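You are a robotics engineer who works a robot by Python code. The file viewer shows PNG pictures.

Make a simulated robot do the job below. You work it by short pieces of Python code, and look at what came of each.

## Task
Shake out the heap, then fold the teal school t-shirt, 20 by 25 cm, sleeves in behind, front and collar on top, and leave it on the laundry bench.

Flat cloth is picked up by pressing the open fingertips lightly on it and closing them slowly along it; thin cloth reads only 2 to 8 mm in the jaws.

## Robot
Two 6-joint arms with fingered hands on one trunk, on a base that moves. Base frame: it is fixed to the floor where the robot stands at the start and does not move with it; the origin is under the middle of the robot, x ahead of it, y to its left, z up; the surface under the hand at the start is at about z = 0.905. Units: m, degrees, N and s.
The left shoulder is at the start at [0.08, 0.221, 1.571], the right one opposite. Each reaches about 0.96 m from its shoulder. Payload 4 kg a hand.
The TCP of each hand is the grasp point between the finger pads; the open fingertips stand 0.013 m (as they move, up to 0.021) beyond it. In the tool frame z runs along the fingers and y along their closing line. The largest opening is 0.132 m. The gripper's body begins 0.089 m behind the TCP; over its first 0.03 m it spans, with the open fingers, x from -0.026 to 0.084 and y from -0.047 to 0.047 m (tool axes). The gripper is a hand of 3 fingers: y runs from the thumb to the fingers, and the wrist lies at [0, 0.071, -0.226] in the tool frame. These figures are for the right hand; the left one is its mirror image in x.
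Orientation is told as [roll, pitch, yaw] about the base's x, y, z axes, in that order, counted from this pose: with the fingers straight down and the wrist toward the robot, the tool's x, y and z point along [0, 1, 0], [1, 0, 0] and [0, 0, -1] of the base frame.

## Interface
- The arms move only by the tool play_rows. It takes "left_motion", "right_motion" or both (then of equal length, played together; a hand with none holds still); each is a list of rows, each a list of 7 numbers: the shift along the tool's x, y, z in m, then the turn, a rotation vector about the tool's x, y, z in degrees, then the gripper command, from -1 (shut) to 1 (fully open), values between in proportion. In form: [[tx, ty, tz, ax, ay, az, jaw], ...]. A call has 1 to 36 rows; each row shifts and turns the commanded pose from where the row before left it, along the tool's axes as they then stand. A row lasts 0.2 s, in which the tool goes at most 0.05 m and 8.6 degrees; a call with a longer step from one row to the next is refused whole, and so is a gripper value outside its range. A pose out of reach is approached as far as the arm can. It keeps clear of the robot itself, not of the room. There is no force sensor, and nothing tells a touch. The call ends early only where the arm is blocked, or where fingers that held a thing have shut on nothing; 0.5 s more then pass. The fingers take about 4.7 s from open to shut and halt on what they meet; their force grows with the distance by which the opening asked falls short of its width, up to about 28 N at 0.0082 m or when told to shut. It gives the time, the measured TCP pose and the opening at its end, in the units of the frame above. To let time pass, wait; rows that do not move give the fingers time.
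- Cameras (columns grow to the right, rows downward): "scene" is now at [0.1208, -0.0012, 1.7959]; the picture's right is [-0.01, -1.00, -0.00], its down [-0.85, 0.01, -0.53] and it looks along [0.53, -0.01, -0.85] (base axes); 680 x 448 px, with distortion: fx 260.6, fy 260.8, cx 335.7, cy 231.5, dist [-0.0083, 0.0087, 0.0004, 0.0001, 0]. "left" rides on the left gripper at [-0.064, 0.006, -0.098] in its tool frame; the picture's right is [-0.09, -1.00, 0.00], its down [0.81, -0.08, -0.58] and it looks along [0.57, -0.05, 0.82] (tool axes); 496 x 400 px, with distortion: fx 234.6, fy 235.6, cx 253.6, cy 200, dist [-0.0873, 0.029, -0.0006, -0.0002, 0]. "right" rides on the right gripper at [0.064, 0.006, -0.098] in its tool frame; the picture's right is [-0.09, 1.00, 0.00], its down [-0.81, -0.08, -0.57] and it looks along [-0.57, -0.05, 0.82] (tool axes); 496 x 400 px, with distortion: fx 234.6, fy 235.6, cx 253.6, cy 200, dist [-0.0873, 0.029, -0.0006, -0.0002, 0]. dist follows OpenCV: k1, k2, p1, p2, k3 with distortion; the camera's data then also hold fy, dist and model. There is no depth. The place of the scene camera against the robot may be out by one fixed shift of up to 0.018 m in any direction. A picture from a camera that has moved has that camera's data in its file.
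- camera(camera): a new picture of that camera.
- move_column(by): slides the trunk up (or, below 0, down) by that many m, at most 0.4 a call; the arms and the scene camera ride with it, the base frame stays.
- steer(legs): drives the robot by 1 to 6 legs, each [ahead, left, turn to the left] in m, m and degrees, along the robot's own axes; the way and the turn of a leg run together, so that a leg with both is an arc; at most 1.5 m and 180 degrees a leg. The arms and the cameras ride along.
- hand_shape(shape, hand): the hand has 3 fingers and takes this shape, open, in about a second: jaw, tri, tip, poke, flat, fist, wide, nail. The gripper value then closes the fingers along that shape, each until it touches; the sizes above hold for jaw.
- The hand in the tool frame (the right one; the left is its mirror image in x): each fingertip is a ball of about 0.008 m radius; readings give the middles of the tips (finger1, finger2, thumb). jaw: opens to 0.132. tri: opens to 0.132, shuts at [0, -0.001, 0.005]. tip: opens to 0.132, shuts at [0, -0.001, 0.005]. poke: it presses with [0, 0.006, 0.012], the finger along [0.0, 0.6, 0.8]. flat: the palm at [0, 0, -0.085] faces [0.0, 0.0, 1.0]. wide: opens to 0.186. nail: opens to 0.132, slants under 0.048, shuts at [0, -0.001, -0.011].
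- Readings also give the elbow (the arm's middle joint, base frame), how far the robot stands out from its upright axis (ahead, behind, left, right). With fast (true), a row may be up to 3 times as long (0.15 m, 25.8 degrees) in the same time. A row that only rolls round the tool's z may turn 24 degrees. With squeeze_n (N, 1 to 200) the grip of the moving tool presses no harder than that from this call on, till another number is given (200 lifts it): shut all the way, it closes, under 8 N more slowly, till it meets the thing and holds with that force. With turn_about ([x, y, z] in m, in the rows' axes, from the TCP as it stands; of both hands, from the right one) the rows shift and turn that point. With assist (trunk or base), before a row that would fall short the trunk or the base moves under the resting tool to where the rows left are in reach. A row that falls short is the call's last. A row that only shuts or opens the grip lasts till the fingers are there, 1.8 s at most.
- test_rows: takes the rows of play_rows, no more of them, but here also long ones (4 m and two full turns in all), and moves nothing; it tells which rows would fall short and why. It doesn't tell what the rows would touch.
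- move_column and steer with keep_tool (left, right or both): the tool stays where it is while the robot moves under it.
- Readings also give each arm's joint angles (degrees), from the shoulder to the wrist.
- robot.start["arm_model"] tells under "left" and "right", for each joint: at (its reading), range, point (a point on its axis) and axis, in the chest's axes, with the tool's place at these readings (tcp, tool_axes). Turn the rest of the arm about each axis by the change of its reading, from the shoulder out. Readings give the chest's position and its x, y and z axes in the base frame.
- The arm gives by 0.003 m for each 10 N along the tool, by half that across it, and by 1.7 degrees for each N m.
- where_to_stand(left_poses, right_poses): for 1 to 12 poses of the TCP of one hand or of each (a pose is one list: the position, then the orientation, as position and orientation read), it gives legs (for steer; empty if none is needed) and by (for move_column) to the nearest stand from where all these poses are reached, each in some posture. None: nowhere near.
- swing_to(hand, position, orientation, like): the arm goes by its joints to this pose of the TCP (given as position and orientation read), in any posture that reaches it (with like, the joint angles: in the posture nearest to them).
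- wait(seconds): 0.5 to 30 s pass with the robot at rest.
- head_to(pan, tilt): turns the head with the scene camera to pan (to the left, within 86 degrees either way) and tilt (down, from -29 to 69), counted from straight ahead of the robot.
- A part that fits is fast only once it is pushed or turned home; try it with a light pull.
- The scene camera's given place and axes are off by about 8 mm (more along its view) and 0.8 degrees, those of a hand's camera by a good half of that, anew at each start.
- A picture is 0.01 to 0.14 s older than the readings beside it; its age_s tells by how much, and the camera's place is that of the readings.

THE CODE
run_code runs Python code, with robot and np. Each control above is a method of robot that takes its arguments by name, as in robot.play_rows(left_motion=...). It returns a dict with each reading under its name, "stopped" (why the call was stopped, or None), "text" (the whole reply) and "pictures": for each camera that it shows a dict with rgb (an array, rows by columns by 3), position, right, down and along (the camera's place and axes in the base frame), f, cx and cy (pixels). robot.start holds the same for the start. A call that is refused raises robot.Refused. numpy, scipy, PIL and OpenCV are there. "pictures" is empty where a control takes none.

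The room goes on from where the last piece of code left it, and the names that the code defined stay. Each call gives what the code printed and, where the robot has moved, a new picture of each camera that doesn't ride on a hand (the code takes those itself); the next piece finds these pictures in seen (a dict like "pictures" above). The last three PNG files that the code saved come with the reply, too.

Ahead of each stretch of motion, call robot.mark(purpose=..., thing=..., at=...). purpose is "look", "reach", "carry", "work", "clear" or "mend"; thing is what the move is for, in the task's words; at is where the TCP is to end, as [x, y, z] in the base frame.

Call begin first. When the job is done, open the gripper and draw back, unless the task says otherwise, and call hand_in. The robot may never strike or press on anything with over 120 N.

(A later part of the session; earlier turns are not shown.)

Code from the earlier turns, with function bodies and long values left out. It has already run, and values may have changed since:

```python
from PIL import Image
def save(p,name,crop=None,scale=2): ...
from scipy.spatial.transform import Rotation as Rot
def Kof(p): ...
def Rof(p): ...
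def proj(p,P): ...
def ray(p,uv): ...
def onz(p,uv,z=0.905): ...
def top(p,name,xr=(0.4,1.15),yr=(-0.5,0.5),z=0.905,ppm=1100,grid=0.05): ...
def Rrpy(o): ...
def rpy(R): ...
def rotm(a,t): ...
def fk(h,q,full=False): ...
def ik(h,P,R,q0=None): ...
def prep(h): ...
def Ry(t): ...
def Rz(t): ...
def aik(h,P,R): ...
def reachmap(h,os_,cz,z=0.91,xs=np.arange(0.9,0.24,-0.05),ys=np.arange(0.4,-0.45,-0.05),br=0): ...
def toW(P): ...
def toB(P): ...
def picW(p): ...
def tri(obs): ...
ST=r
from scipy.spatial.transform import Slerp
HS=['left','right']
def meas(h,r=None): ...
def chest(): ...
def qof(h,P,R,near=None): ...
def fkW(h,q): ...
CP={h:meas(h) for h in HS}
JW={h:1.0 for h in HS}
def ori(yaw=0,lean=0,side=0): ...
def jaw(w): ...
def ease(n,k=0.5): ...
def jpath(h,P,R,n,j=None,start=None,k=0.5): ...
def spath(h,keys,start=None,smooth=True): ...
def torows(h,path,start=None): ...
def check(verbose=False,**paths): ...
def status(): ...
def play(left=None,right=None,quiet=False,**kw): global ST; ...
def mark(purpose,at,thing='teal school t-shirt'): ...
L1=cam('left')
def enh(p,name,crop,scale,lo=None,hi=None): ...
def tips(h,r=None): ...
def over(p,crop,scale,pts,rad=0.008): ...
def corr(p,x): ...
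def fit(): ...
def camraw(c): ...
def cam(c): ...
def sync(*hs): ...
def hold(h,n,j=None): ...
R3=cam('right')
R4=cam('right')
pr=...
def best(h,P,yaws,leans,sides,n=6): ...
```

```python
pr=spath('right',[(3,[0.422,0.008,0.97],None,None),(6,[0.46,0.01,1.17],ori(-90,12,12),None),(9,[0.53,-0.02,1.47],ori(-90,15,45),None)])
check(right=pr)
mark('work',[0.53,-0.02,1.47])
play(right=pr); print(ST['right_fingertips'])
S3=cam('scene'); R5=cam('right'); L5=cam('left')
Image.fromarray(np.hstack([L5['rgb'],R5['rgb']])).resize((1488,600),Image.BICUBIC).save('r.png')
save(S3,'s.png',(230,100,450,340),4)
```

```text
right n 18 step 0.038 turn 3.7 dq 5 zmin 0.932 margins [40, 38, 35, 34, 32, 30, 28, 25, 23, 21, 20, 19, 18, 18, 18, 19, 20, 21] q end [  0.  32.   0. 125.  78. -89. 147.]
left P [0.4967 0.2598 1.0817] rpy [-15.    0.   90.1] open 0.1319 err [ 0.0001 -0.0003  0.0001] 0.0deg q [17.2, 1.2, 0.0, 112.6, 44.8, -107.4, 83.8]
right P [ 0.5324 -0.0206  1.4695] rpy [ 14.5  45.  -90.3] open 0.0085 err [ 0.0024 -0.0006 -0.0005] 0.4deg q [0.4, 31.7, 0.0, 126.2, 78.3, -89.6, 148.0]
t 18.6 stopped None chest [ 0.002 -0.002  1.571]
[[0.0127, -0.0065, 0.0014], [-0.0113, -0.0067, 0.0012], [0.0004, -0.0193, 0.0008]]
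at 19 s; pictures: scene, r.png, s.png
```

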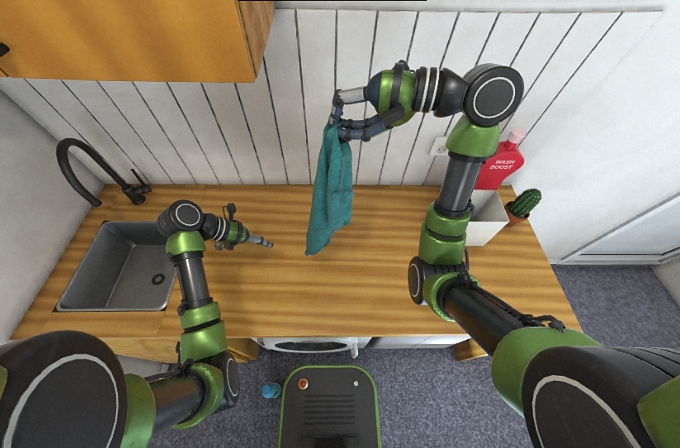

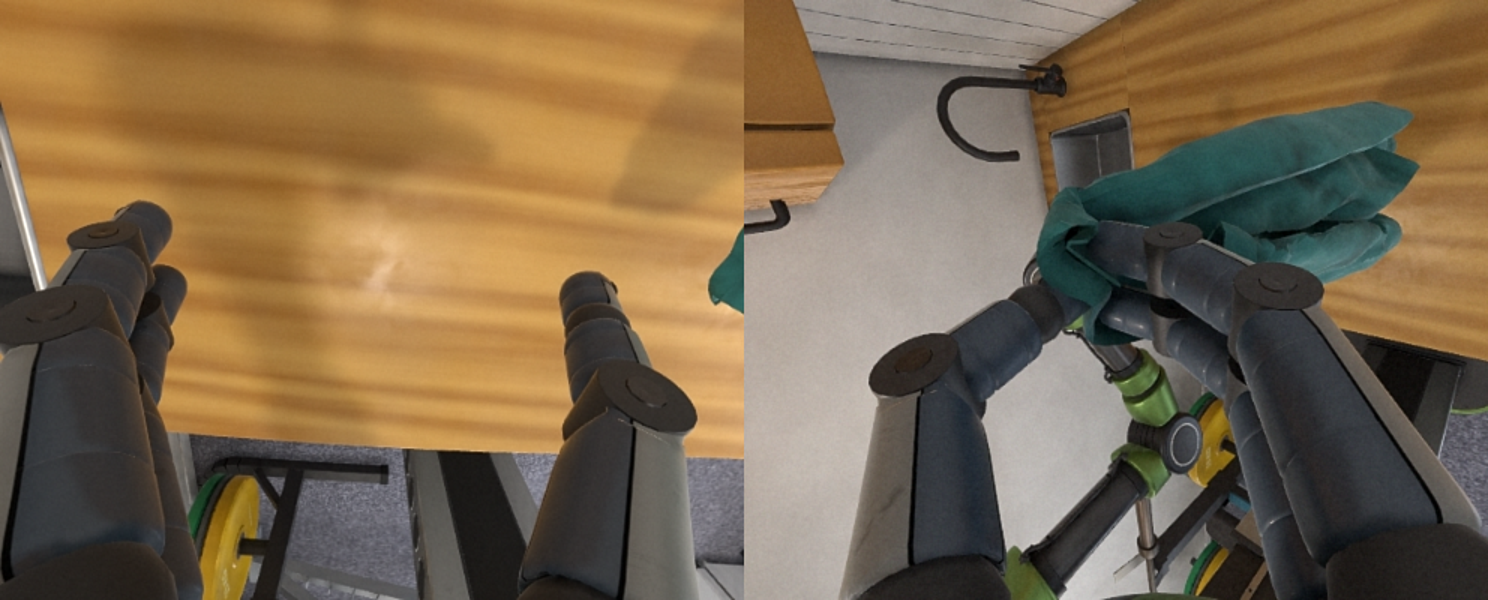

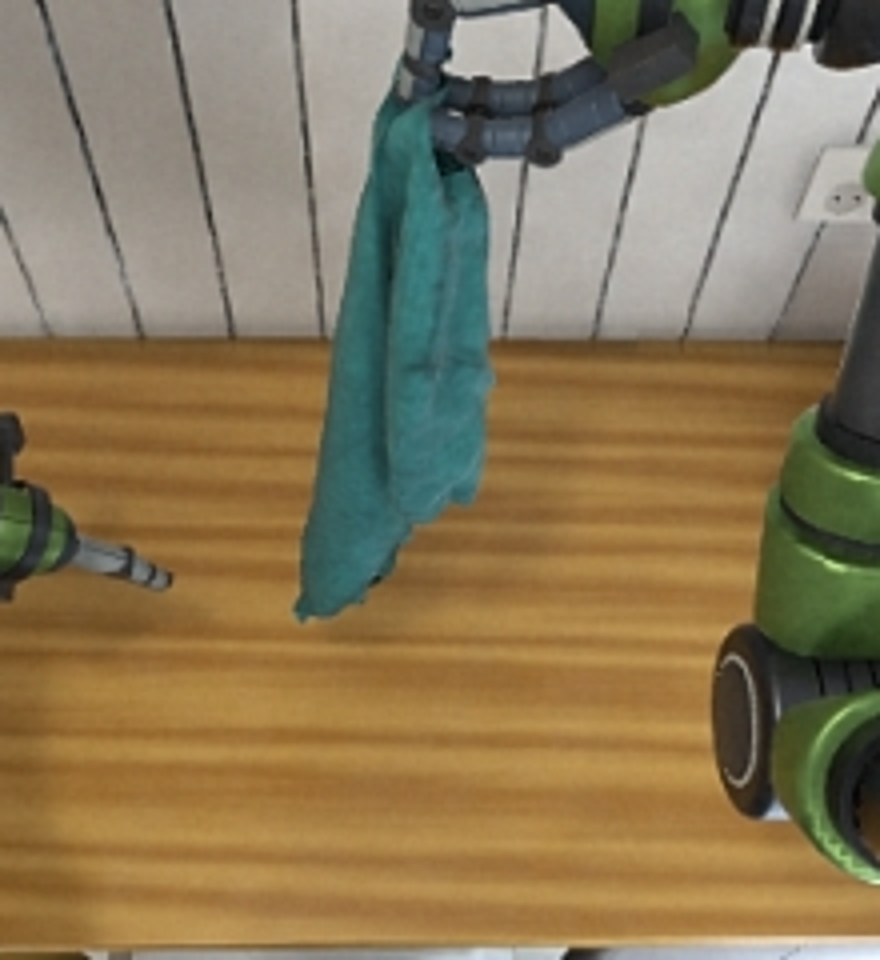

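```python
enh(S3,'s.png',(290,115,375,265),7); enh(R5,'r.png',(180,50,470,245),5); enh(L5,'l.png',(420,130,496,230),6)
print(tri([(S3,(305,254.5)),(L5,(475,201))]))
```

```text
(array([0.4869, 0.0786, 1.0326]), [0.0013, 0.0013])
at 19 s; pictures: s.png, r.png, l.png
```

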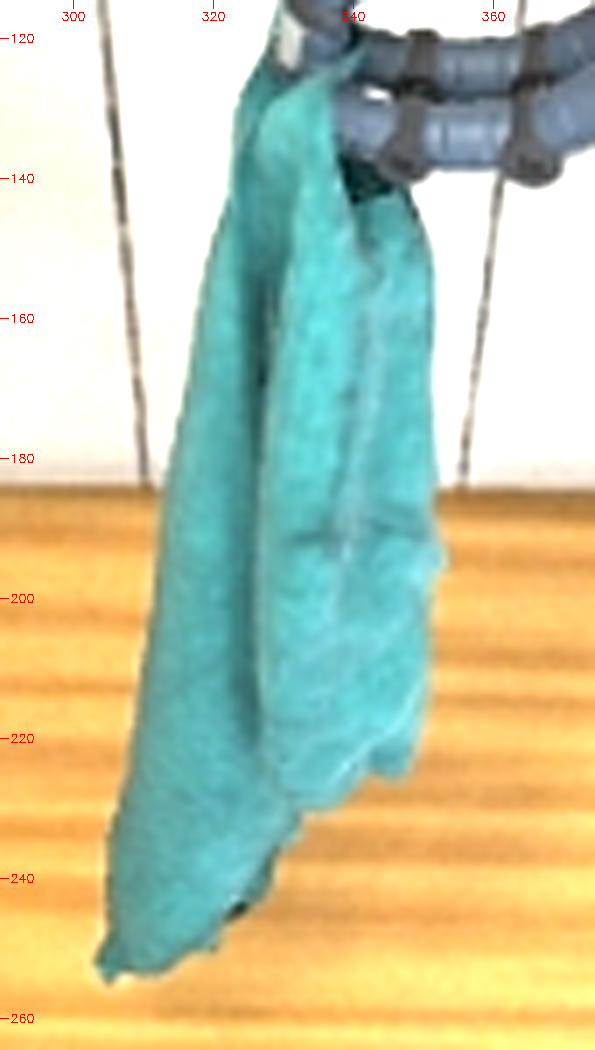

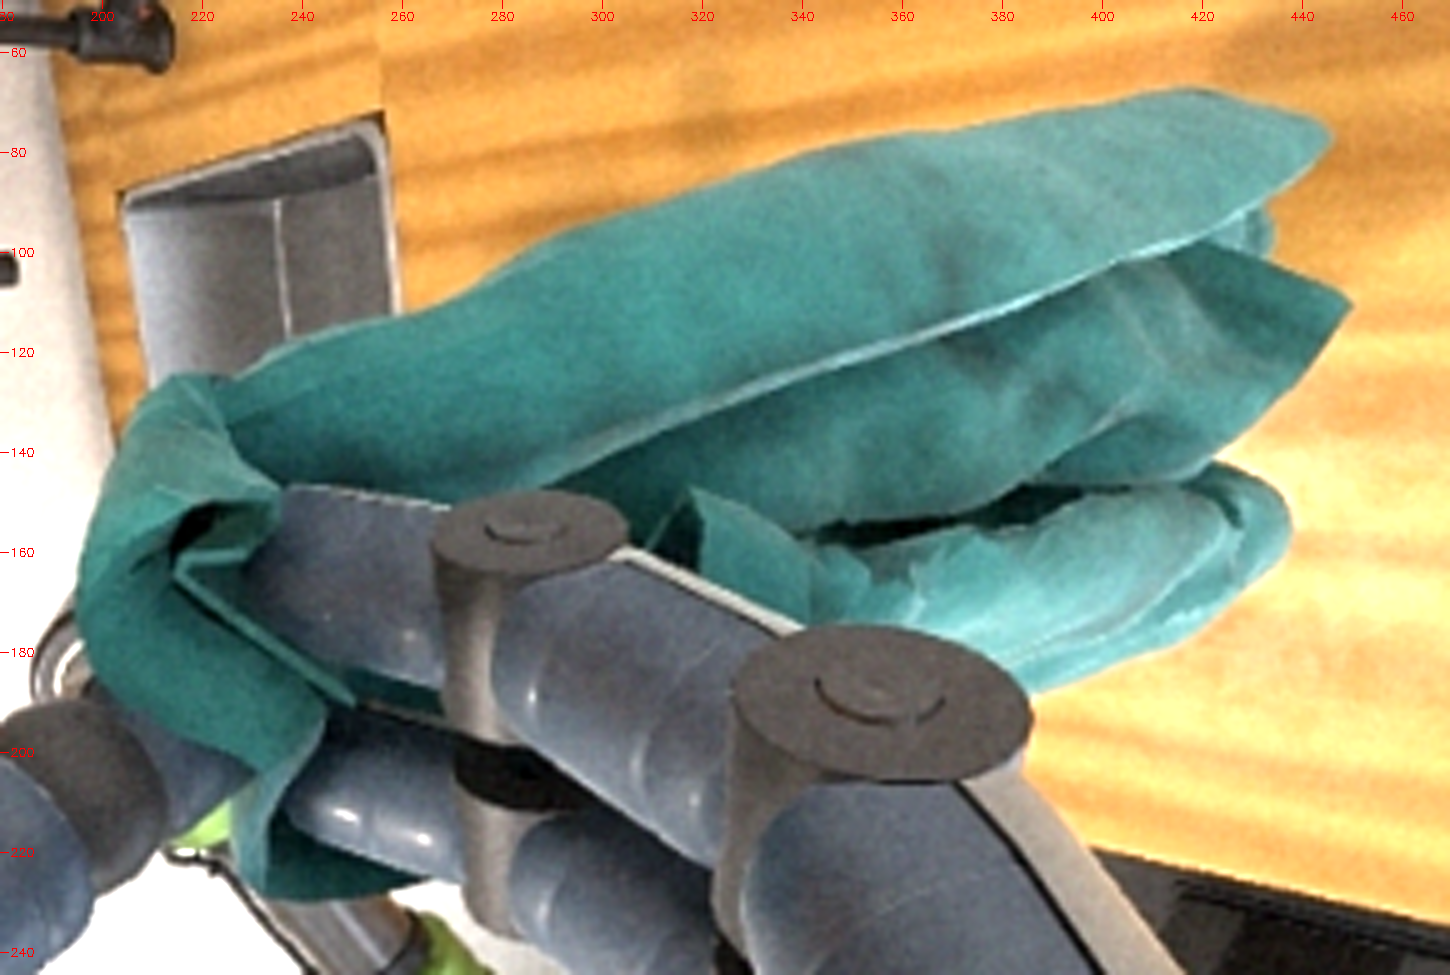

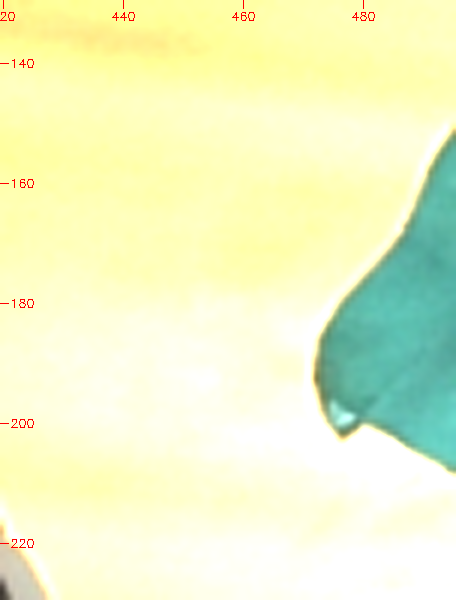

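```python
S3b=cam('scene'); R5b=cam('right'); L5b=cam('left')
print(np.abs(S3b['rgb'].astype(int)-S3['rgb']).max(axis=2)[120:260,295:360].max())
for a,b in [((347,225),(437,152)),((333,230),(437,152)),((352,194),(437,152)),((347,225),(450,110)),((327,241),(450,110)),((320,250),(450,110)),((327,241),(445,77)),((347,225),(445,77)),((346,142),(318,147))]:
    print(a,b,tri([(S3b,a),(R5b,b)]))
def avg(c,n=8):
    ps=[cam(c) for _ in range(n)]; p=dict(ps[-1]); p['rgb']=np.mean([q['rgb'] for q in ps],axis=0).round().astype(np.uint8); return p
S3b=avg('scene'); enh(S3b,'s.png',(290,115,375,265),7)
print(R5b['position'],R5b['along'],R5b['right'])
```

```text
125
(347, 225) (437, 152) (array([ 0.5008, -0.0499,  1.1881]), [0.0015, 0.0015])
(333, 230) (437, 152) (array([ 0.4983, -0.0288,  1.159 ]), [0.0187, 0.0187])
(352, 194) (437, 152) (array([ 0.5207, -0.0607,  1.2941]), [0.0056, 0.0056])
(347, 225) (450, 110) (array([ 0.5464, -0.0513,  1.1194]), [0.0023, 0.0023])
(327, 241) (450, 110) (array([ 0.5461, -0.0133,  1.0091]), [0.0224, 0.0224])
(320, 250) (450, 110) (array([0.5437, 0.0036, 0.9452]), [0.0313, 0.0313])
(327, 241) (445, 77) (array([0.6048, 0.0024, 0.9088]), [0.0083, 0.0083])
(347, 225) (445, 77) (array([ 0.5879, -0.0436,  1.0646]), [0.0153, 0.0153])
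(346, 142) (318, 147) (array([ 0.5432, -0.0326,  1.4333]), [0.0019, 0.0019])
[ 0.565  -0.1015  1.5473] [-0.3509  0.7007 -0.6211] [-0.0945 -0.6866 -0.7209]
at 21 s; pictures: s.png
```

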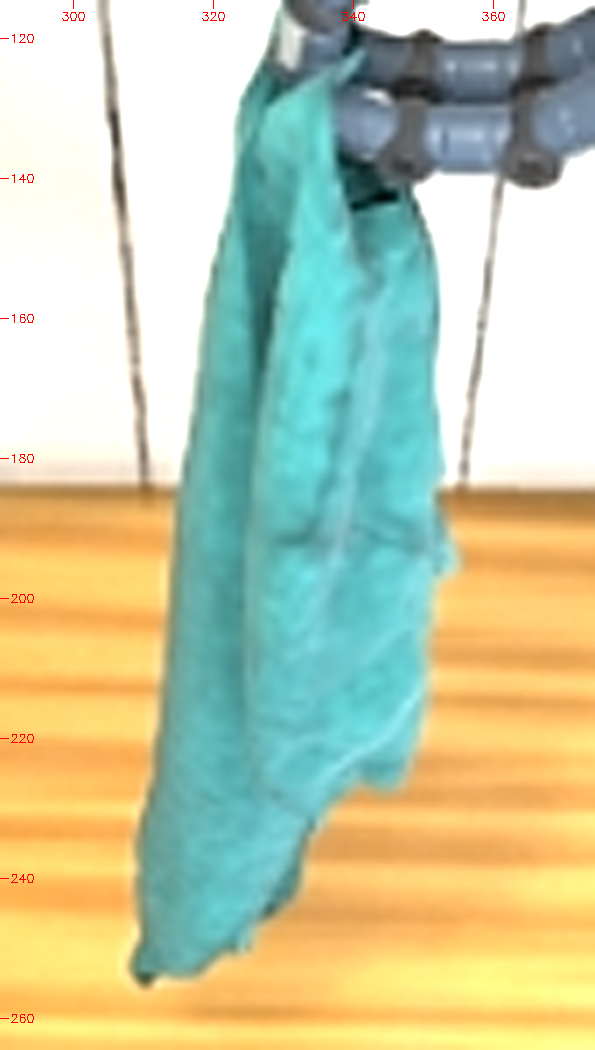

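```python
P,R=CP['right']
def at(dz,dy=0,dx=0): return (P+np.array([dx,dy,dz]),R,-1)
pr=[at(0.04),at(0.09),at(0.09),at(-0.05),at(0.09),at(0.09),at(-0.05),at(0.09),at(0.09),at(-0.05),at(0.06),at(0.03),at(0.03)]
check(right=pr)
mark('work',P+[0,0,0.03])
play(right=pr,fast=True); print(ST['right_fingertips'])
ST=robot.wait(seconds=2)
S4=cam('scene'); R6=cam('right'); L6=cam('left')
enh(S4,'s.png',(280,100,385,275),6); save(R6,'r.png')
```

```text
right n 13 step 0.140 turn 0.0 dq 21 zmin 1.420 margins [19, 13, 13, 21, 13, 13, 21, 13, 13, 21, 16, 20, 20] q end [  0.  36.   0. 126.  78. -90. 151.]
left P [0.4966 0.2597 1.0816] rpy [-15.    0.   90.1] open 0.1319 err [-0.     -0.0003  0.    ] 0.0deg q [17.2, 1.3, 0.0, 112.5, 44.8, -107.3, 83.8]
right P [ 0.5321 -0.0202  1.4995] rpy [ 14.5  45.1 -90.2] open 0.0083 err [ 0.0021 -0.0002 -0.0005] 0.4deg q [0.3, 36.2, 0.0, 125.9, 78.3, -90.3, 152.1]
t 25.1 stopped None chest [ 0.001 -0.002  1.571]
[[0.0127, -0.0065, 0.0014], [-0.0113, -0.0067, 0.0012], [0.0013, -0.0168, 0.0013]]
at 27 s; pictures: scene, s.png, r.png
```

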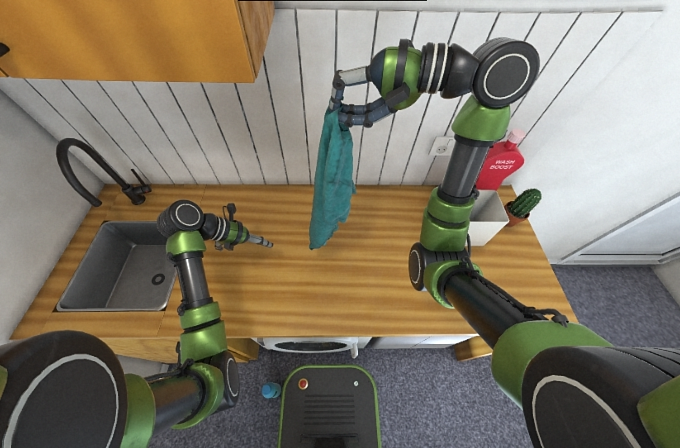

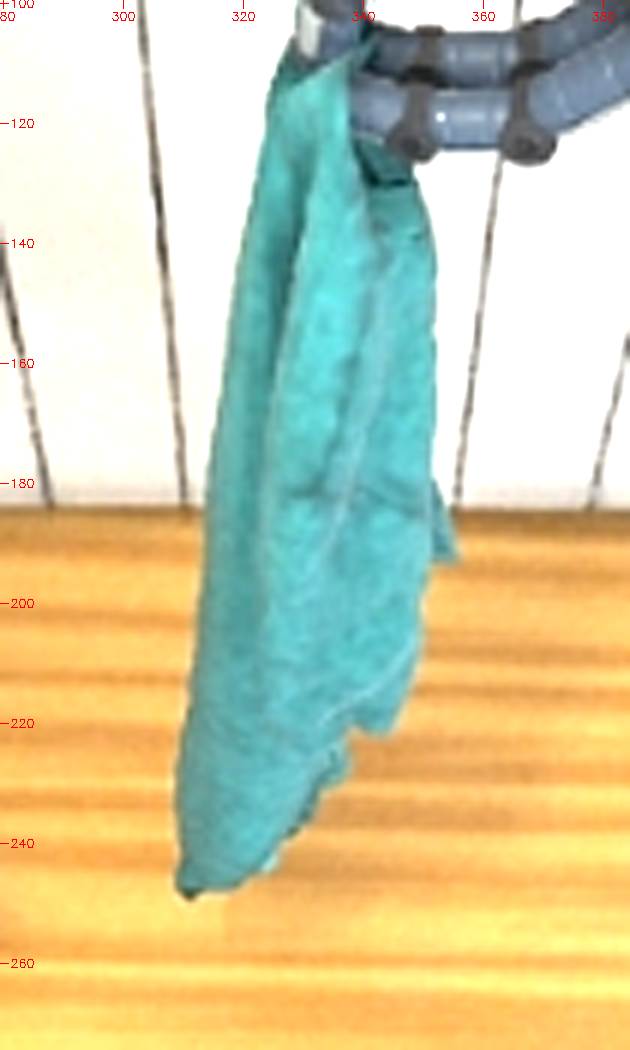

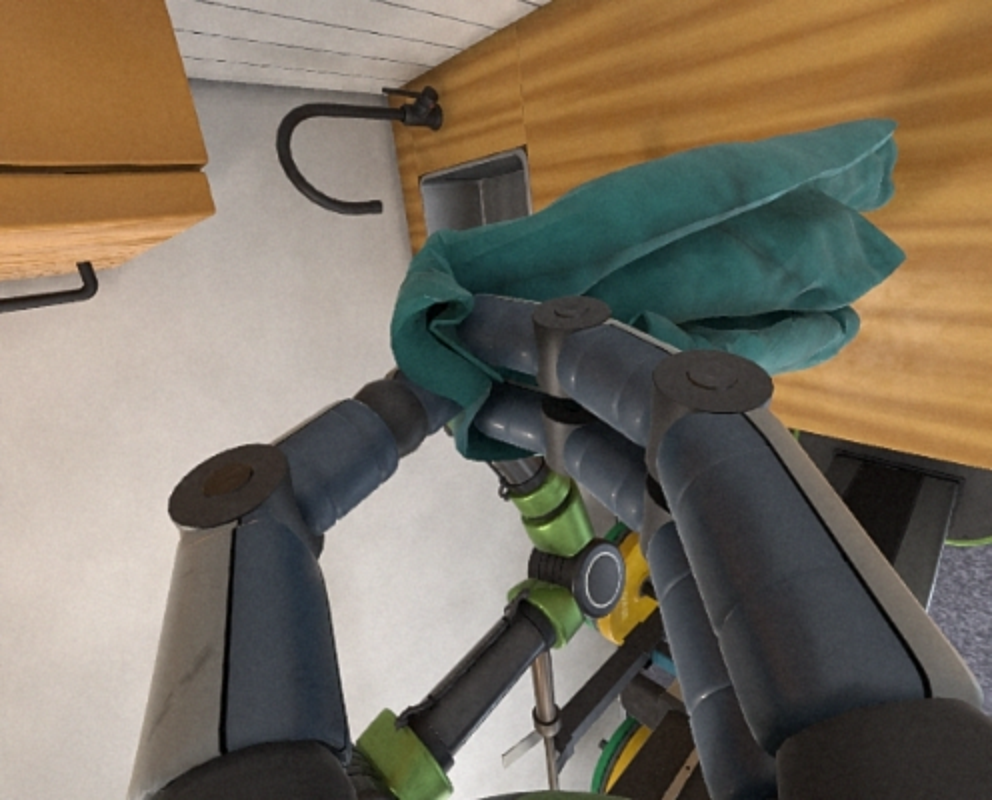

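```python
def handcam(h,P,R):
    sg=-1 if h=='left' else 1
    pos=np.array([0.064*sg,0.006,-0.098]); ri=np.array([-0.093,1.0*sg*0.9957,0]); al=np.array([-0.5734*sg,-0.055,0.8174]); dn=np.cross(al,ri)
    p=dict(L1); p['position']=np.array(P)+R@pos; p['right']=R@ri; p['down']=R@dn; p['along']=R@al; return p
targets=np.array([[0.53,0,1.48],[0.50,-0.04,1.22],[0.49,0.06,1.06],[0.52,0,1.3]])
for P in [[0.46,0.19,1.22],[0.40,0.15,1.22]]:
  for o in [(90,30,-60),(90,30,-80),(90,45,-80),(90,45,-90),(90,60,-90),(90,75,-90),(0,90,0)]:
    R=ori(*o); q,m=qof('left',np.array(P),R); c=handcam('left',P,R)
    print(P,o,int(m),np.round(q),'z',np.round(R[:,2],2),'cam',np.round(c['position'],2),np.round(proj(c,targets)).tolist())
```

```text
[0.46, 0.19, 1.22] (90, 30, -60) 19 [ 33.  -8.   0. 115. 106. -95.  93.] z [ 0.5  -0.75 -0.43] cam [0.47 0.29 1.27] [[773.0, 115.0], [333.0, 161.0], [192.0, 156.0], [404.0, 142.0]]
[0.46, 0.19, 1.22] (90, 30, -80) 22 [ 33.  -9.   0. 103. 122. -93.  91.] z [ 0.5  -0.85 -0.15] cam [0.47 0.31 1.23] [[489.0, 147.0], [276.0, 158.0], [132.0, 149.0], [340.0, 143.0]]
[0.46, 0.19, 1.22] (90, 45, -80) 32 [ 32. -18.   0. 110. 123. -82.  79.] z [ 0.71 -0.7  -0.12] cam [0.44 0.3  1.23] [[473.0, 179.0], [272.0, 199.0], [132.0, 185.0], [333.0, 181.0]]
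[0.46, 0.19, 1.22] (90, 45, -90) 32 [ 30. -18.   0. 105. 132. -80.  78.] z [ 0.71 -0.71 -0.  ] cam [0.44 0.3  1.21] [[424.0, 186.0], [245.0, 197.0], [98.0, 178.0], [306.0, 182.0]]
[0.46, 0.19, 1.22] (90, 60, -90) 25 [ 24. -26.   0. 111. 138. -67.  61.] z [ 0.87 -0.5  -0.  ] cam [0.41 0.29 1.21] [[421.0, 221.0], [242.0, 238.0], [94.0, 210.0], [303.0, 220.0]]
[0.46, 0.19, 1.22] (90, 75, -90) 7 [ 10. -32.   0. 114. 156. -53.  31.] z [ 0.97 -0.26 -0.  ] cam [0.38 0.28 1.21] [[423.0, 258.0], [239.0, 282.0], [85.0, 243.0], [302.0, 259.0]]
[0.46, 0.19, 1.22] (0, 90, 0) 8 [-10. -34.   0. 139. -10. -56.  12.] z [ 1.  0. -0.] cam [0.36 0.13 1.23] [[-49807.0, -45376.0], [164864.0, -1653176.0], [1280.0, -492.0], [-1589.0, -5748.0]]
[0.4, 0.15, 1.22] (90, 30, -60) 19 [ 32. -20.   0. 124. 105. -95.  92.] z [ 0.5  -0.75 -0.43] cam [0.41 0.25 1.27] [[1374.0, -202.0], [332.0, 108.0], [172.0, 99.0], [416.0, 68.0]]
[0.4, 0.15, 1.22] (90, 30, -80) 21 [ 32. -20.   0. 113. 122. -94.  89.] z [ 0.5  -0.85 -0.15] cam [0.41 0.27 1.23] [[537.0, 80.0], [279.0, 107.0], [110.0, 81.0], [353.0, 82.0]]
[0.4, 0.15, 1.22] (90, 45, -80) 29 [ 31. -29.   0. 117. 123. -83.  75.] z [ 0.71 -0.7  -0.12] cam [0.38 0.26 1.23] [[496.0, 120.0], [273.0, 150.0], [118.0, 121.0], [340.0, 123.0]]
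[0.4, 0.15, 1.22] (90, 45, -90) 31 [ 28. -29.   0. 113. 132. -82.  74.] z [ 0.71 -0.71 -0.  ] cam [0.38 0.26 1.21] [[444.0, 136.0], [249.0, 149.0], [86.0, 105.0], [316.0, 127.0]]
[0.4, 0.15, 1.22] (90, 60, -90) 22 [ 18. -37.   0. 116. 142. -68.  53.] z [ 0.87 -0.5  -0.  ] cam [0.35 0.25 1.21] [[430.0, 172.0], [246.0, 189.0], [93.0, 140.0], [309.0, 167.0]]
[0.4, 0.15, 1.22] (90, 75, -90) -7 [ -6. -41.   0. 118. 171. -54.  11.] z [ 0.97 -0.26 -0.  ] cam [0.32 0.24 1.21] [[423.0, 208.0], [243.0, 229.0], [95.0, 173.0], [305.0, 204.0]]
[0.4, 0.15, 1.22] (0, 90, 0) 4 [-35. -42.   0. 142. -30. -60.  41.] z [ 1.  0. -0.] cam [0.3  0.09 1.23] [[-619.0, -590.0], [321.0, -637.0], [503.0, 25.0], [131.0, -177.0]]
at 27 s; pictures: none, as the robot has not moved
```

```python
sync()
pl=jpath('left',[0.44,0.18,1.23],ori(90,33,-85),13,k=0.3)
check(left=pl); print([np.round(p,2).tolist() for p,_,_ in pl])
mark('reach',[0.44,0.18,1.23])
play(left=pl)
L7=cam('left'); S5=cam('scene'); R7=cam('right')
Image.fromarray(L7['rgb']).crop((40,20,496,290)).resize((1368,810),Image.BICUBIC).save('l0.png')
enh(L7,'l.png',(80,50,460,230),4)
```

```text
left n 13 step 0.019 turn 7.7 dq 7 zmin 1.081 margins [9, 10, 11, 12, 14, 15, 17, 18, 20, 21, 22, 23, 24] q end [ 33. -14.   0. 107. 126. -90.  90.]
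[[0.49, 0.25, 1.08], [0.49, 0.23, 1.08], [0.49, 0.22, 1.09], [0.48, 0.2, 1.09], [0.48, 0.19, 1.1], [0.47, 0.18, 1.12], [0.47, 0.17, 1.13], [0.46, 0.16, 1.15], [0.46, 0.16, 1.17], [0.45, 0.16, 1.18], [0.45, 0.17, 1.2], [0.44, 0.17, 1.22], [0.44, 0.18, 1.23]]
left P [0.44   0.1798 1.2302] rpy [-35.2  84.8  87.6] open 0.1319 err [-0.     -0.0002  0.0002] 0.3deg q [33.2, -14.8, 0.0, 107.4, 125.9, -90.7, 90.0]
right P [ 0.5323 -0.0207  1.4996] rpy [ 14.5  45.1 -90.2] open 0.0083 err [-0.0002 -0.0002  0.0001] 0.0deg q [0.4, 36.2, 0.0, 125.8, 78.3, -90.3, 152.0]
t 30.4 stopped None chest [ 0.001 -0.002  1.571]
at 30 s; pictures: scene, l0.png, l.png
```

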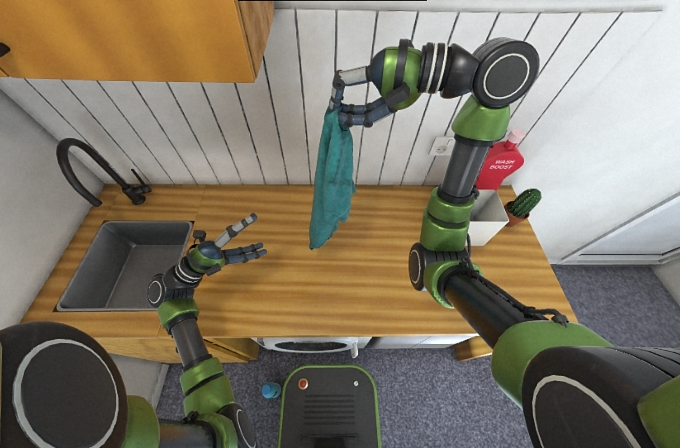

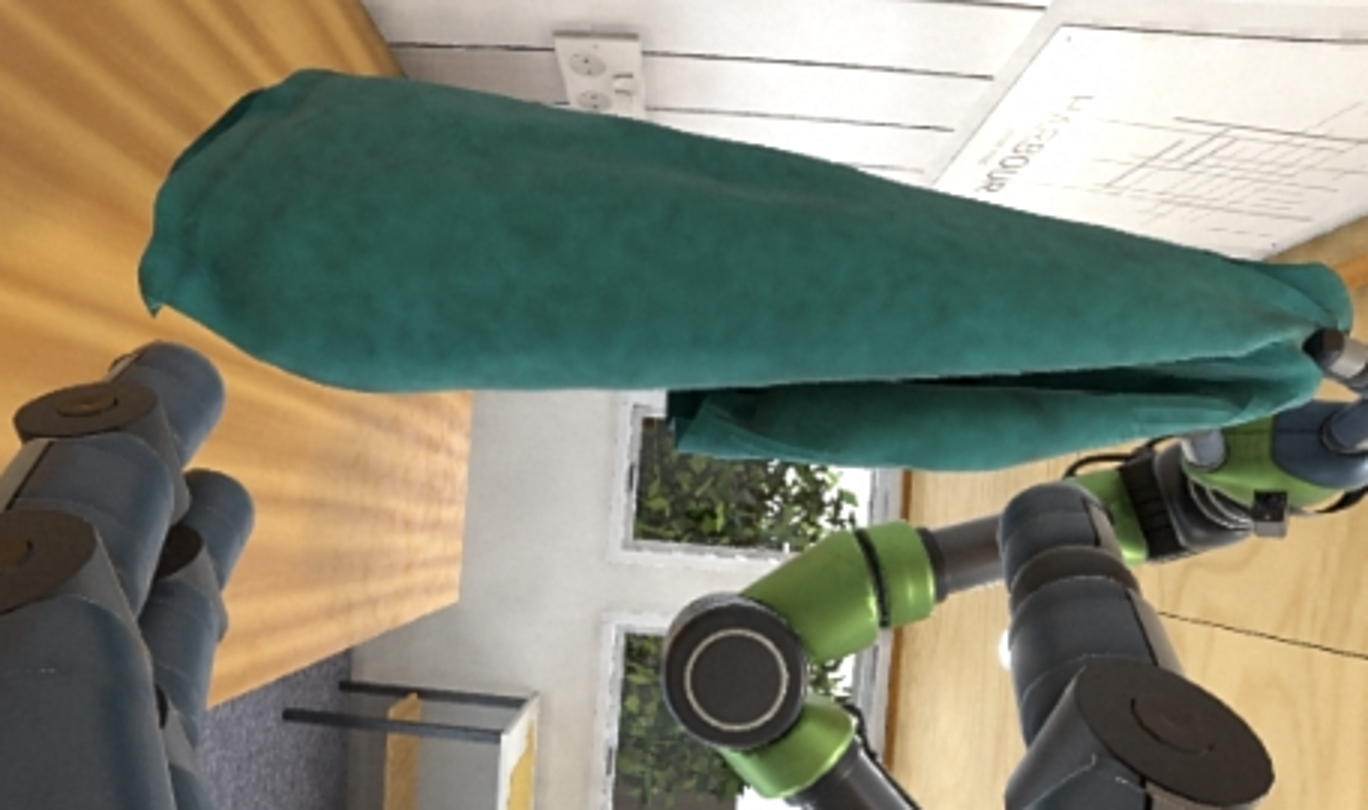

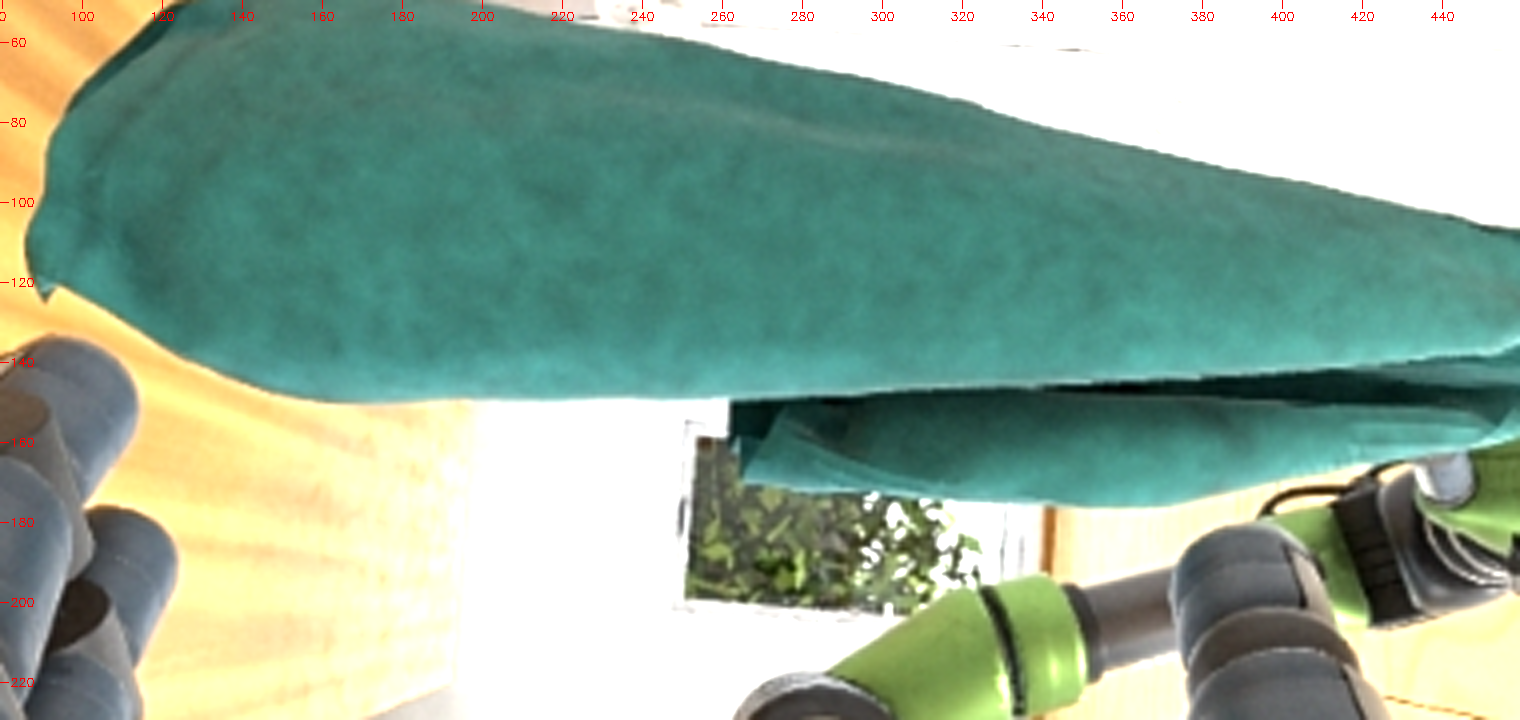

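```python
S5=cam('scene'); L7=cam('left'); R7=cam('right')
enh(S5,'s.png',(295,95,375,255),7)
for uv in [(336,182),(343,140),(323,200),(351,182),(333,222),(343,222),(355,193)]:
    d=ray(S5,[uv])[0]; xs=np.array([0.46,0.48,0.50,0.52,0.56,0.6]); X=S5['position']+d*((xs-S5['position'][0])/d[0])[:,None]
    print(uv); 
    for a,b,c in zip(X,proj(L7,X),proj(R7,X)): print('   ',np.round(a,3),np.round(b),np.round(c))
enh(L7,'l.png',(240,100,496,200),5.5)
enh(R7,'r.png',(180,50,470,245),5)
```

```text
(336, 182)
    [ 0.46  -0.014  1.405] [389. 185.] [338. 232.]
    [ 0.48  -0.015  1.382] [374. 169.] [351. 203.]
    [ 0.5   -0.015  1.36 ] [359. 152.] [363. 176.]
    [ 0.52  -0.016  1.338] [343. 135.] [374. 151.]
    [ 0.56  -0.017  1.294] [312. 103.] [393. 106.]
    [ 0.6   -0.018  1.25 ] [281.  71.] [410.  67.]
(343, 140)
    [ 0.46  -0.024  1.504] [455. 191.] [269. 302.]
    [ 0.48  -0.025  1.488] [444. 176.] [287. 262.]
    [ 0.5   -0.026  1.472] [434. 160.] [304. 223.]
    [ 0.52  -0.027  1.455] [423. 145.] [320. 184.]
    [ 0.56  -0.029  1.423] [402. 114.] [349. 113.]
    [ 0.6   -0.031  1.39 ] [380.  84.] [375.  49.]
(323, 200)
    [0.46  0.012 1.348] [355. 181.] [340. 205.]
    [0.48  0.013 1.323] [336. 162.] [350. 182.]
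    [0.5   0.014 1.298] [317. 143.] [360. 161.]
    [0.52  0.015 1.272] [297. 125.] [368. 141.]
    [0.56  0.017 1.222] [257.  88.] [383. 106.]
    [0.6   0.019 1.171] [217.  51.] [396.  75.]
(351, 182)
    [ 0.46  -0.043  1.405] [379. 186.] [370. 242.]
    [ 0.48  -0.046  1.383] [364. 171.] [386. 211.]
    [ 0.5   -0.048  1.361] [350. 156.] [399. 181.]
    [ 0.52  -0.05   1.339] [336. 141.] [412. 154.]
    [ 0.56  -0.054  1.295] [307. 112.] [435. 104.]
    [ 0.6   -0.059  1.251] [279.  85.] [456.  59.]
(333, 222)
    [ 0.46  -0.01   1.264] [284. 176.] [387. 188.]
    [ 0.48  -0.01   1.234] [262. 159.] [396. 168.]
    [ 0.5   -0.01   1.204] [240. 142.] [405. 149.]
    [ 0.52  -0.011  1.173] [218. 125.] [412. 132.]
    [ 0.56  -0.011  1.113] [176.  93.] [426. 102.]
    [ 0.6   -0.012  1.053] [136.  62.] [437.  76.]
(343, 222)
    [ 0.46  -0.034  1.264] [283. 177.] [407. 191.]
    [ 0.48  -0.035  1.234] [262. 161.] [417. 170.]
    [ 0.5   -0.037  1.204] [242. 146.] [426. 150.]
    [ 0.52  -0.039  1.174] [222. 130.] [435. 132.]
    [ 0.56  -0.042  1.113] [184. 101.] [450. 100.]
    [ 0.6   -0.045  1.053] [148.  74.] [463.  72.]
(355, 193)
    [ 0.46  -0.054  1.372] [354. 184.] [397. 230.]
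    [ 0.48  -0.057  1.348] [338. 169.] [412. 200.]
    [ 0.5   -0.059  1.324] [323. 155.] [425. 173.]
    [ 0.52  -0.062  1.3  ] [308. 141.] [437. 147.]
    [ 0.56  -0.068  1.252] [278. 113.] [459. 101.]
    [ 0.6   -0.074  1.204] [249.  87.] [479.  60.]
at 30 s; pictures: s.png, l.png, r.png
```

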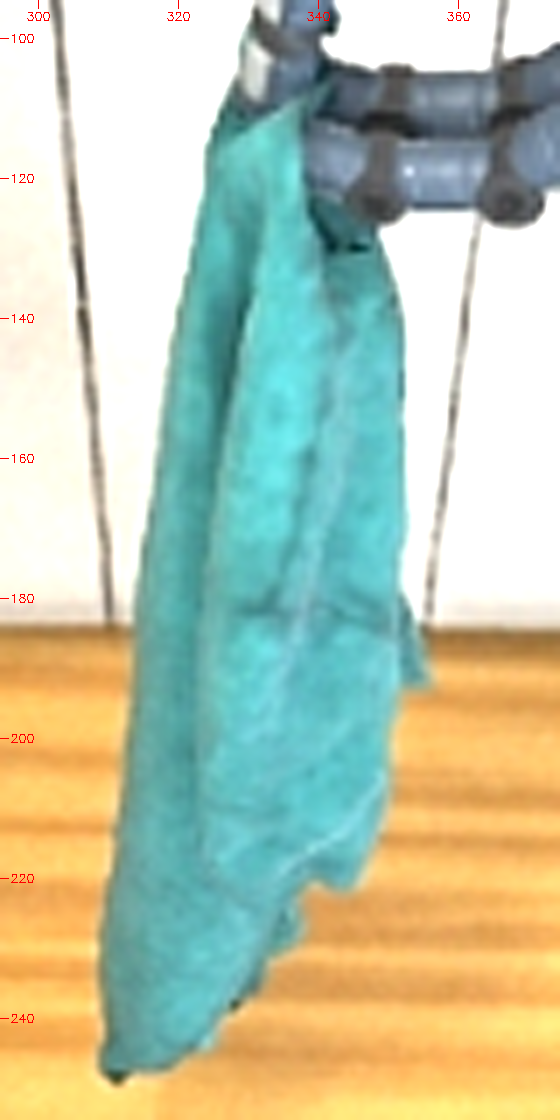

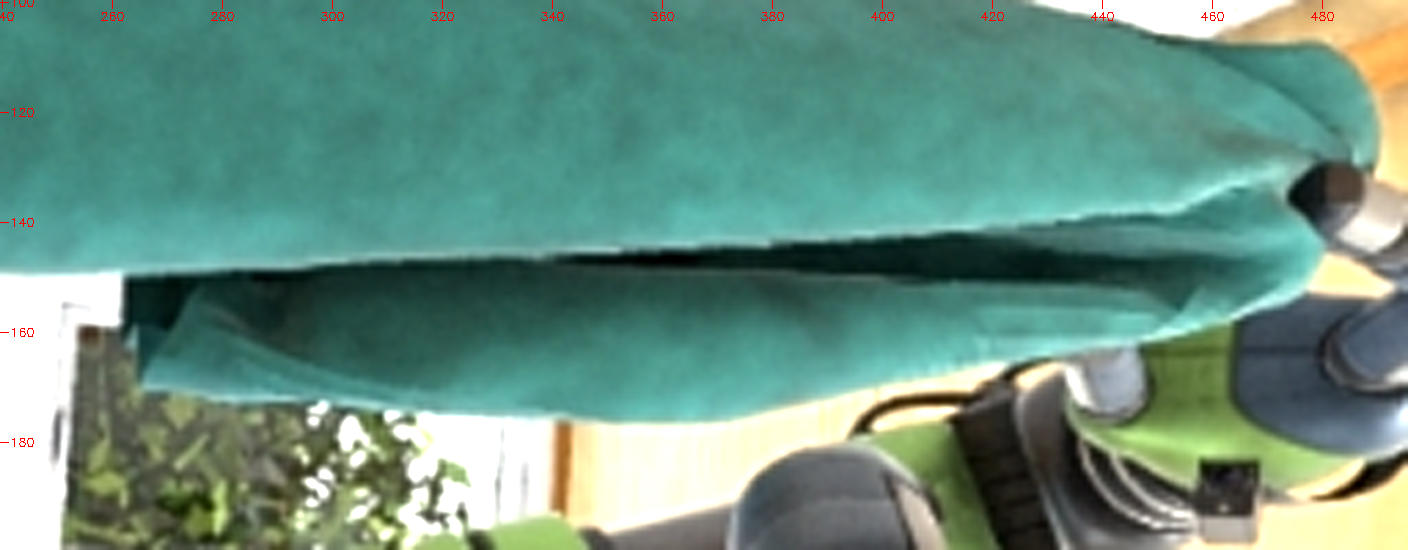

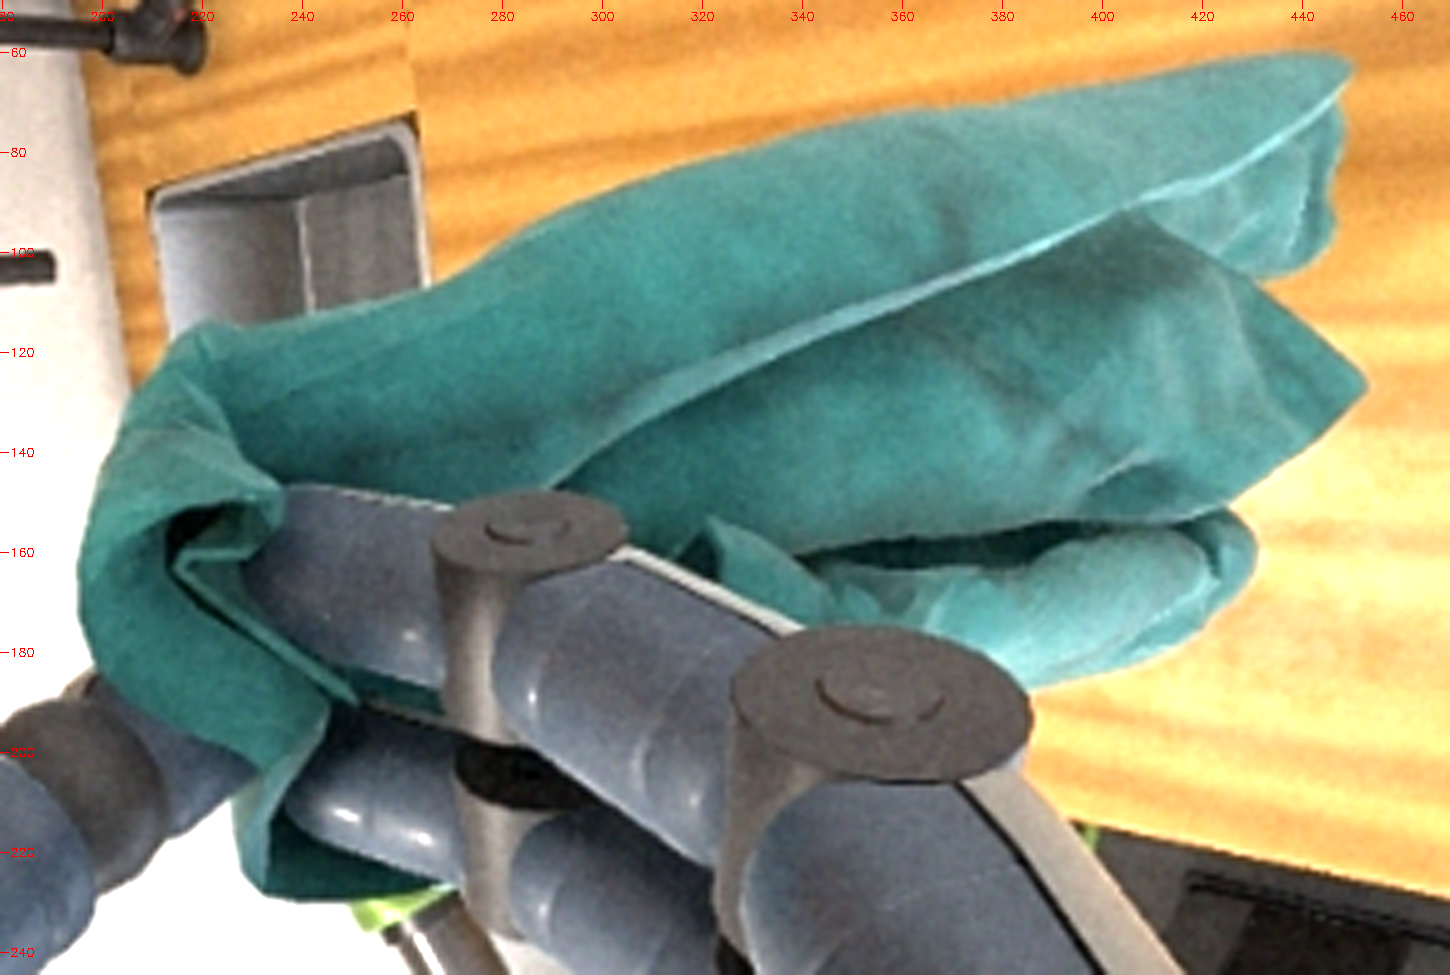

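```python
for o in [(90,90,0),(90,75,0),(90,60,0),(90,75,-15),(90,70,-30)]:
    for x in [0.42,0.487]:
        q,m=qof('left',np.array([x,-0.017,1.385]),ori(*o),np.array(ST['left_joint angles'])); print(o,x,int(m),np.round(q))
def Rzw(a): return Rz(np.radians(a))
for a in [0,-15,-30]:
  for l in [90,75]:
    R=Rzw(a)@ori(90,l); Pg=np.array([0.487,-0.017,1.385]); Pp=Pg-0.06*R[:,2]
    for X in (Pp,Pg):
        q,m=qof('left',X,R,np.array(ST['left_joint angles'])); print('az',a,l,np.round(X,3),int(m),np.round(q))
```

```text
(90, 90, 0) 0.42 0 [-54. -20.   0. 147. -22. -40. 107.]
(90, 90, 0) 0.487 5 [-42. -12.   0. 141.  -2. -39.  92.]
(90, 75, 0) 0.42 -5 [-52. -11.   0. 153. -12. -64. 107.]
(90, 75, 0) 0.487 1 [-40.  -3.   0. 146.   1. -64.  99.]
(90, 60, 0) 0.42 -7 [-48.   2.   0. 154.  -3. -89. 112.]
(90, 60, 0) 0.487 0 [-37.   8.   0. 146.   6. -87. 107.]
(90, 75, -15) 0.42 -5 [-50. -16.   0. 152. -10. -48. 118.]
(90, 75, -15) 0.487 1 [-38.  -7.   0. 145.   6. -49. 107.]
(90, 70, -30) 0.42 -5 [-46. -18.   0. 153.  -3. -39. 127.]
(90, 70, -30) 0.487 1 [-34.  -9.   0. 145.  15. -41. 115.]
az 0 90 [ 0.427 -0.017  1.385] 0 [-53. -19.   0. 147. -20. -39. 105.]
az 0 90 [ 0.487 -0.017  1.385] 5 [-42. -12.   0. 141.  -2. -39.  92.]
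az 0 75 [ 0.429 -0.017  1.401] -6 [-51.  -7.   0. 153. -10. -68. 105.]
az 0 75 [ 0.487 -0.017  1.385] 1 [-40.  -3.   0. 146.   1. -64.  99.]
az -15 90 [ 0.429 -0.001  1.385] -3 [-31. -24.   0. 150.  37. -42.  61.]
az -15 90 [ 0.487 -0.017  1.385] 4 [-27. -13.   0. 143.  40. -47.  60.]
az -15 75 [ 0.431 -0.002  1.401] -9 [-31. -11.   0. 157.  27. -71.  85.]
az -15 75 [ 0.487 -0.017  1.385] 0 [-27.  -5.   0. 147.  31. -69.  81.]
az -30 90 [0.435 0.013 1.385] 0 [ -9. -20.   0. 147.  71. -67.  41.]
az -30 90 [ 0.487 -0.017  1.385] 7 [-14. -10.   0. 140.  67. -65.  45.]
az -30 75 [0.437 0.012 1.401] -6 [-10.  -7.   0. 154.  60. -84.  71.]
az -30 75 [ 0.487 -0.017  1.385] 3 [-14.  -2.   0. 144.  56. -80.  68.]
at 30 s; pictures: none, as the robot has not moved
```

```python
sync()
Pr,Rr=CP['right']
pr=spath('right',[(2,Pr+[0.003,0,-0.005],None,None),(8,Pr+[0.037,0,-0.095],None,None),(2,Pr+[0.04,0,-0.10],None,None),(3,None,None,None)])
pl=spath('left',[(7,[0.425,0.08,1.26],Slerp([0,1],Rot.from_matrix([CP['left'][1],ori(90,85)]))(0.48).as_matrix(),jaw(0.085)),(8,[0.465,-0.015,1.287],ori(90,85),None)])
check(True,left=pl); check(right=pr)
```

```text
[0.435 0.165 1.235] [-50.  79.  76.] [ 31. -17.   0. 112. 123. -89.  85.] 26
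[0.431 0.15  1.239] [-55.  73.  73.] [ 29. -20.   0. 117. 119. -86.  80.] 28
[0.429 0.135 1.244] [-59.  67.  72.] [ 26. -23.   0. 121. 116. -84.  74.] 25
[0.427 0.121 1.248] [-61.  61.  73.] [ 22. -25.   0. 125. 112. -80.  69.] 21
[0.426 0.107 1.252] [-64.  55.  74.] [ 18. -28.   0. 129. 108. -75.  64.] 17
[0.425 0.093 1.256] [-66.  49.  75.] [ 13. -30.   0. 132. 103. -69.  59.] 14
[0.425 0.08  1.26 ] [-68.  43.  76.] [  6. -32.   0. 135.  98. -62.  54.] 11
[0.426 0.067 1.264] [-70.  38.  77.] [ -1. -33.   0. 137.  93. -54.  51.] 9
[0.428 0.055 1.267] [-72.  32.  78.] [ -9. -33.   0. 139.  86. -45.  49.] 8
[0.431 0.042 1.271] [-73.  27.  80.] [-17. -33.   0. 139.  77. -37.  51.] 7
[0.436 0.03  1.274] [-76.  21.  82.] [-24. -32.   0. 139.  63. -30.  57.] 7
[0.442 0.018 1.278] [-78.  16.  83.] [-31. -30.   0. 139.  45. -25.  68.] 8
[0.449 0.007 1.281] [-80.  10.  85.] [-37. -27.   0. 138.  24. -23.  82.] 9
[ 0.457 -0.004  1.284] [-82.   5.  88.] [-41. -24.   0. 136.   5. -25.  94.] 10
[ 0.465 -0.015  1.287] [-85.  -0.  90.] [-45. -21.   0. 134.  -9. -27. 102.] 13
left n 15 step 0.017 turn 6.6 dq 21 zmin 1.235 margins [26, 28, 25, 21, 17, 14, 11, 9, 8, 7, 7, 8, 9, 10, 13] q end [-45. -21.   0. 134.  -9. -27. 102.]
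right n 15 step 0.016 turn 0.0 dq 3 zmin 1.400 margins [21, 21, 23, 23, 24, 26, 27, 27, 28, 28, 28, 28, 28, 28, 28] q end [  0.  27.   0. 116.  79. -86. 133.]
at 30 s; pictures: none, as the robot has not moved
```

```python
mark('reach',[0.465,-0.015,1.287])
play(left=pl,right=pr)
ST=robot.wait(seconds=1)
S6=cam('scene'); L8=cam('left'); R8=cam('right')
save(L8,'l.png',scale=2.4); save(S6,'s.png',(270,110,410,290),5); save(R8,'r.png')
```

```text
left P [0.4284 0.1251 1.2472] rpy [-60.4  63.2  72.8] open 0.1048 err [-0.0366  0.1401 -0.0398] 72.6deg q [24.1, -25.1, 0.0, 124.7, 112.9, -81.3, 71.1]
right P [ 0.5421 -0.0209  1.4776] rpy [ 14.5  45.1 -90.3] open 0.0083 err [-0.0301 -0.0002  0.078 ] 0.1deg q [0.4, 33.7, 0.0, 124.2, 78.4, -89.5, 148.0]
t 31.9 stopped None chest [ 0.001 -0.002  1.571]
at 33 s; pictures: scene, l.png, s.png, r.png
```

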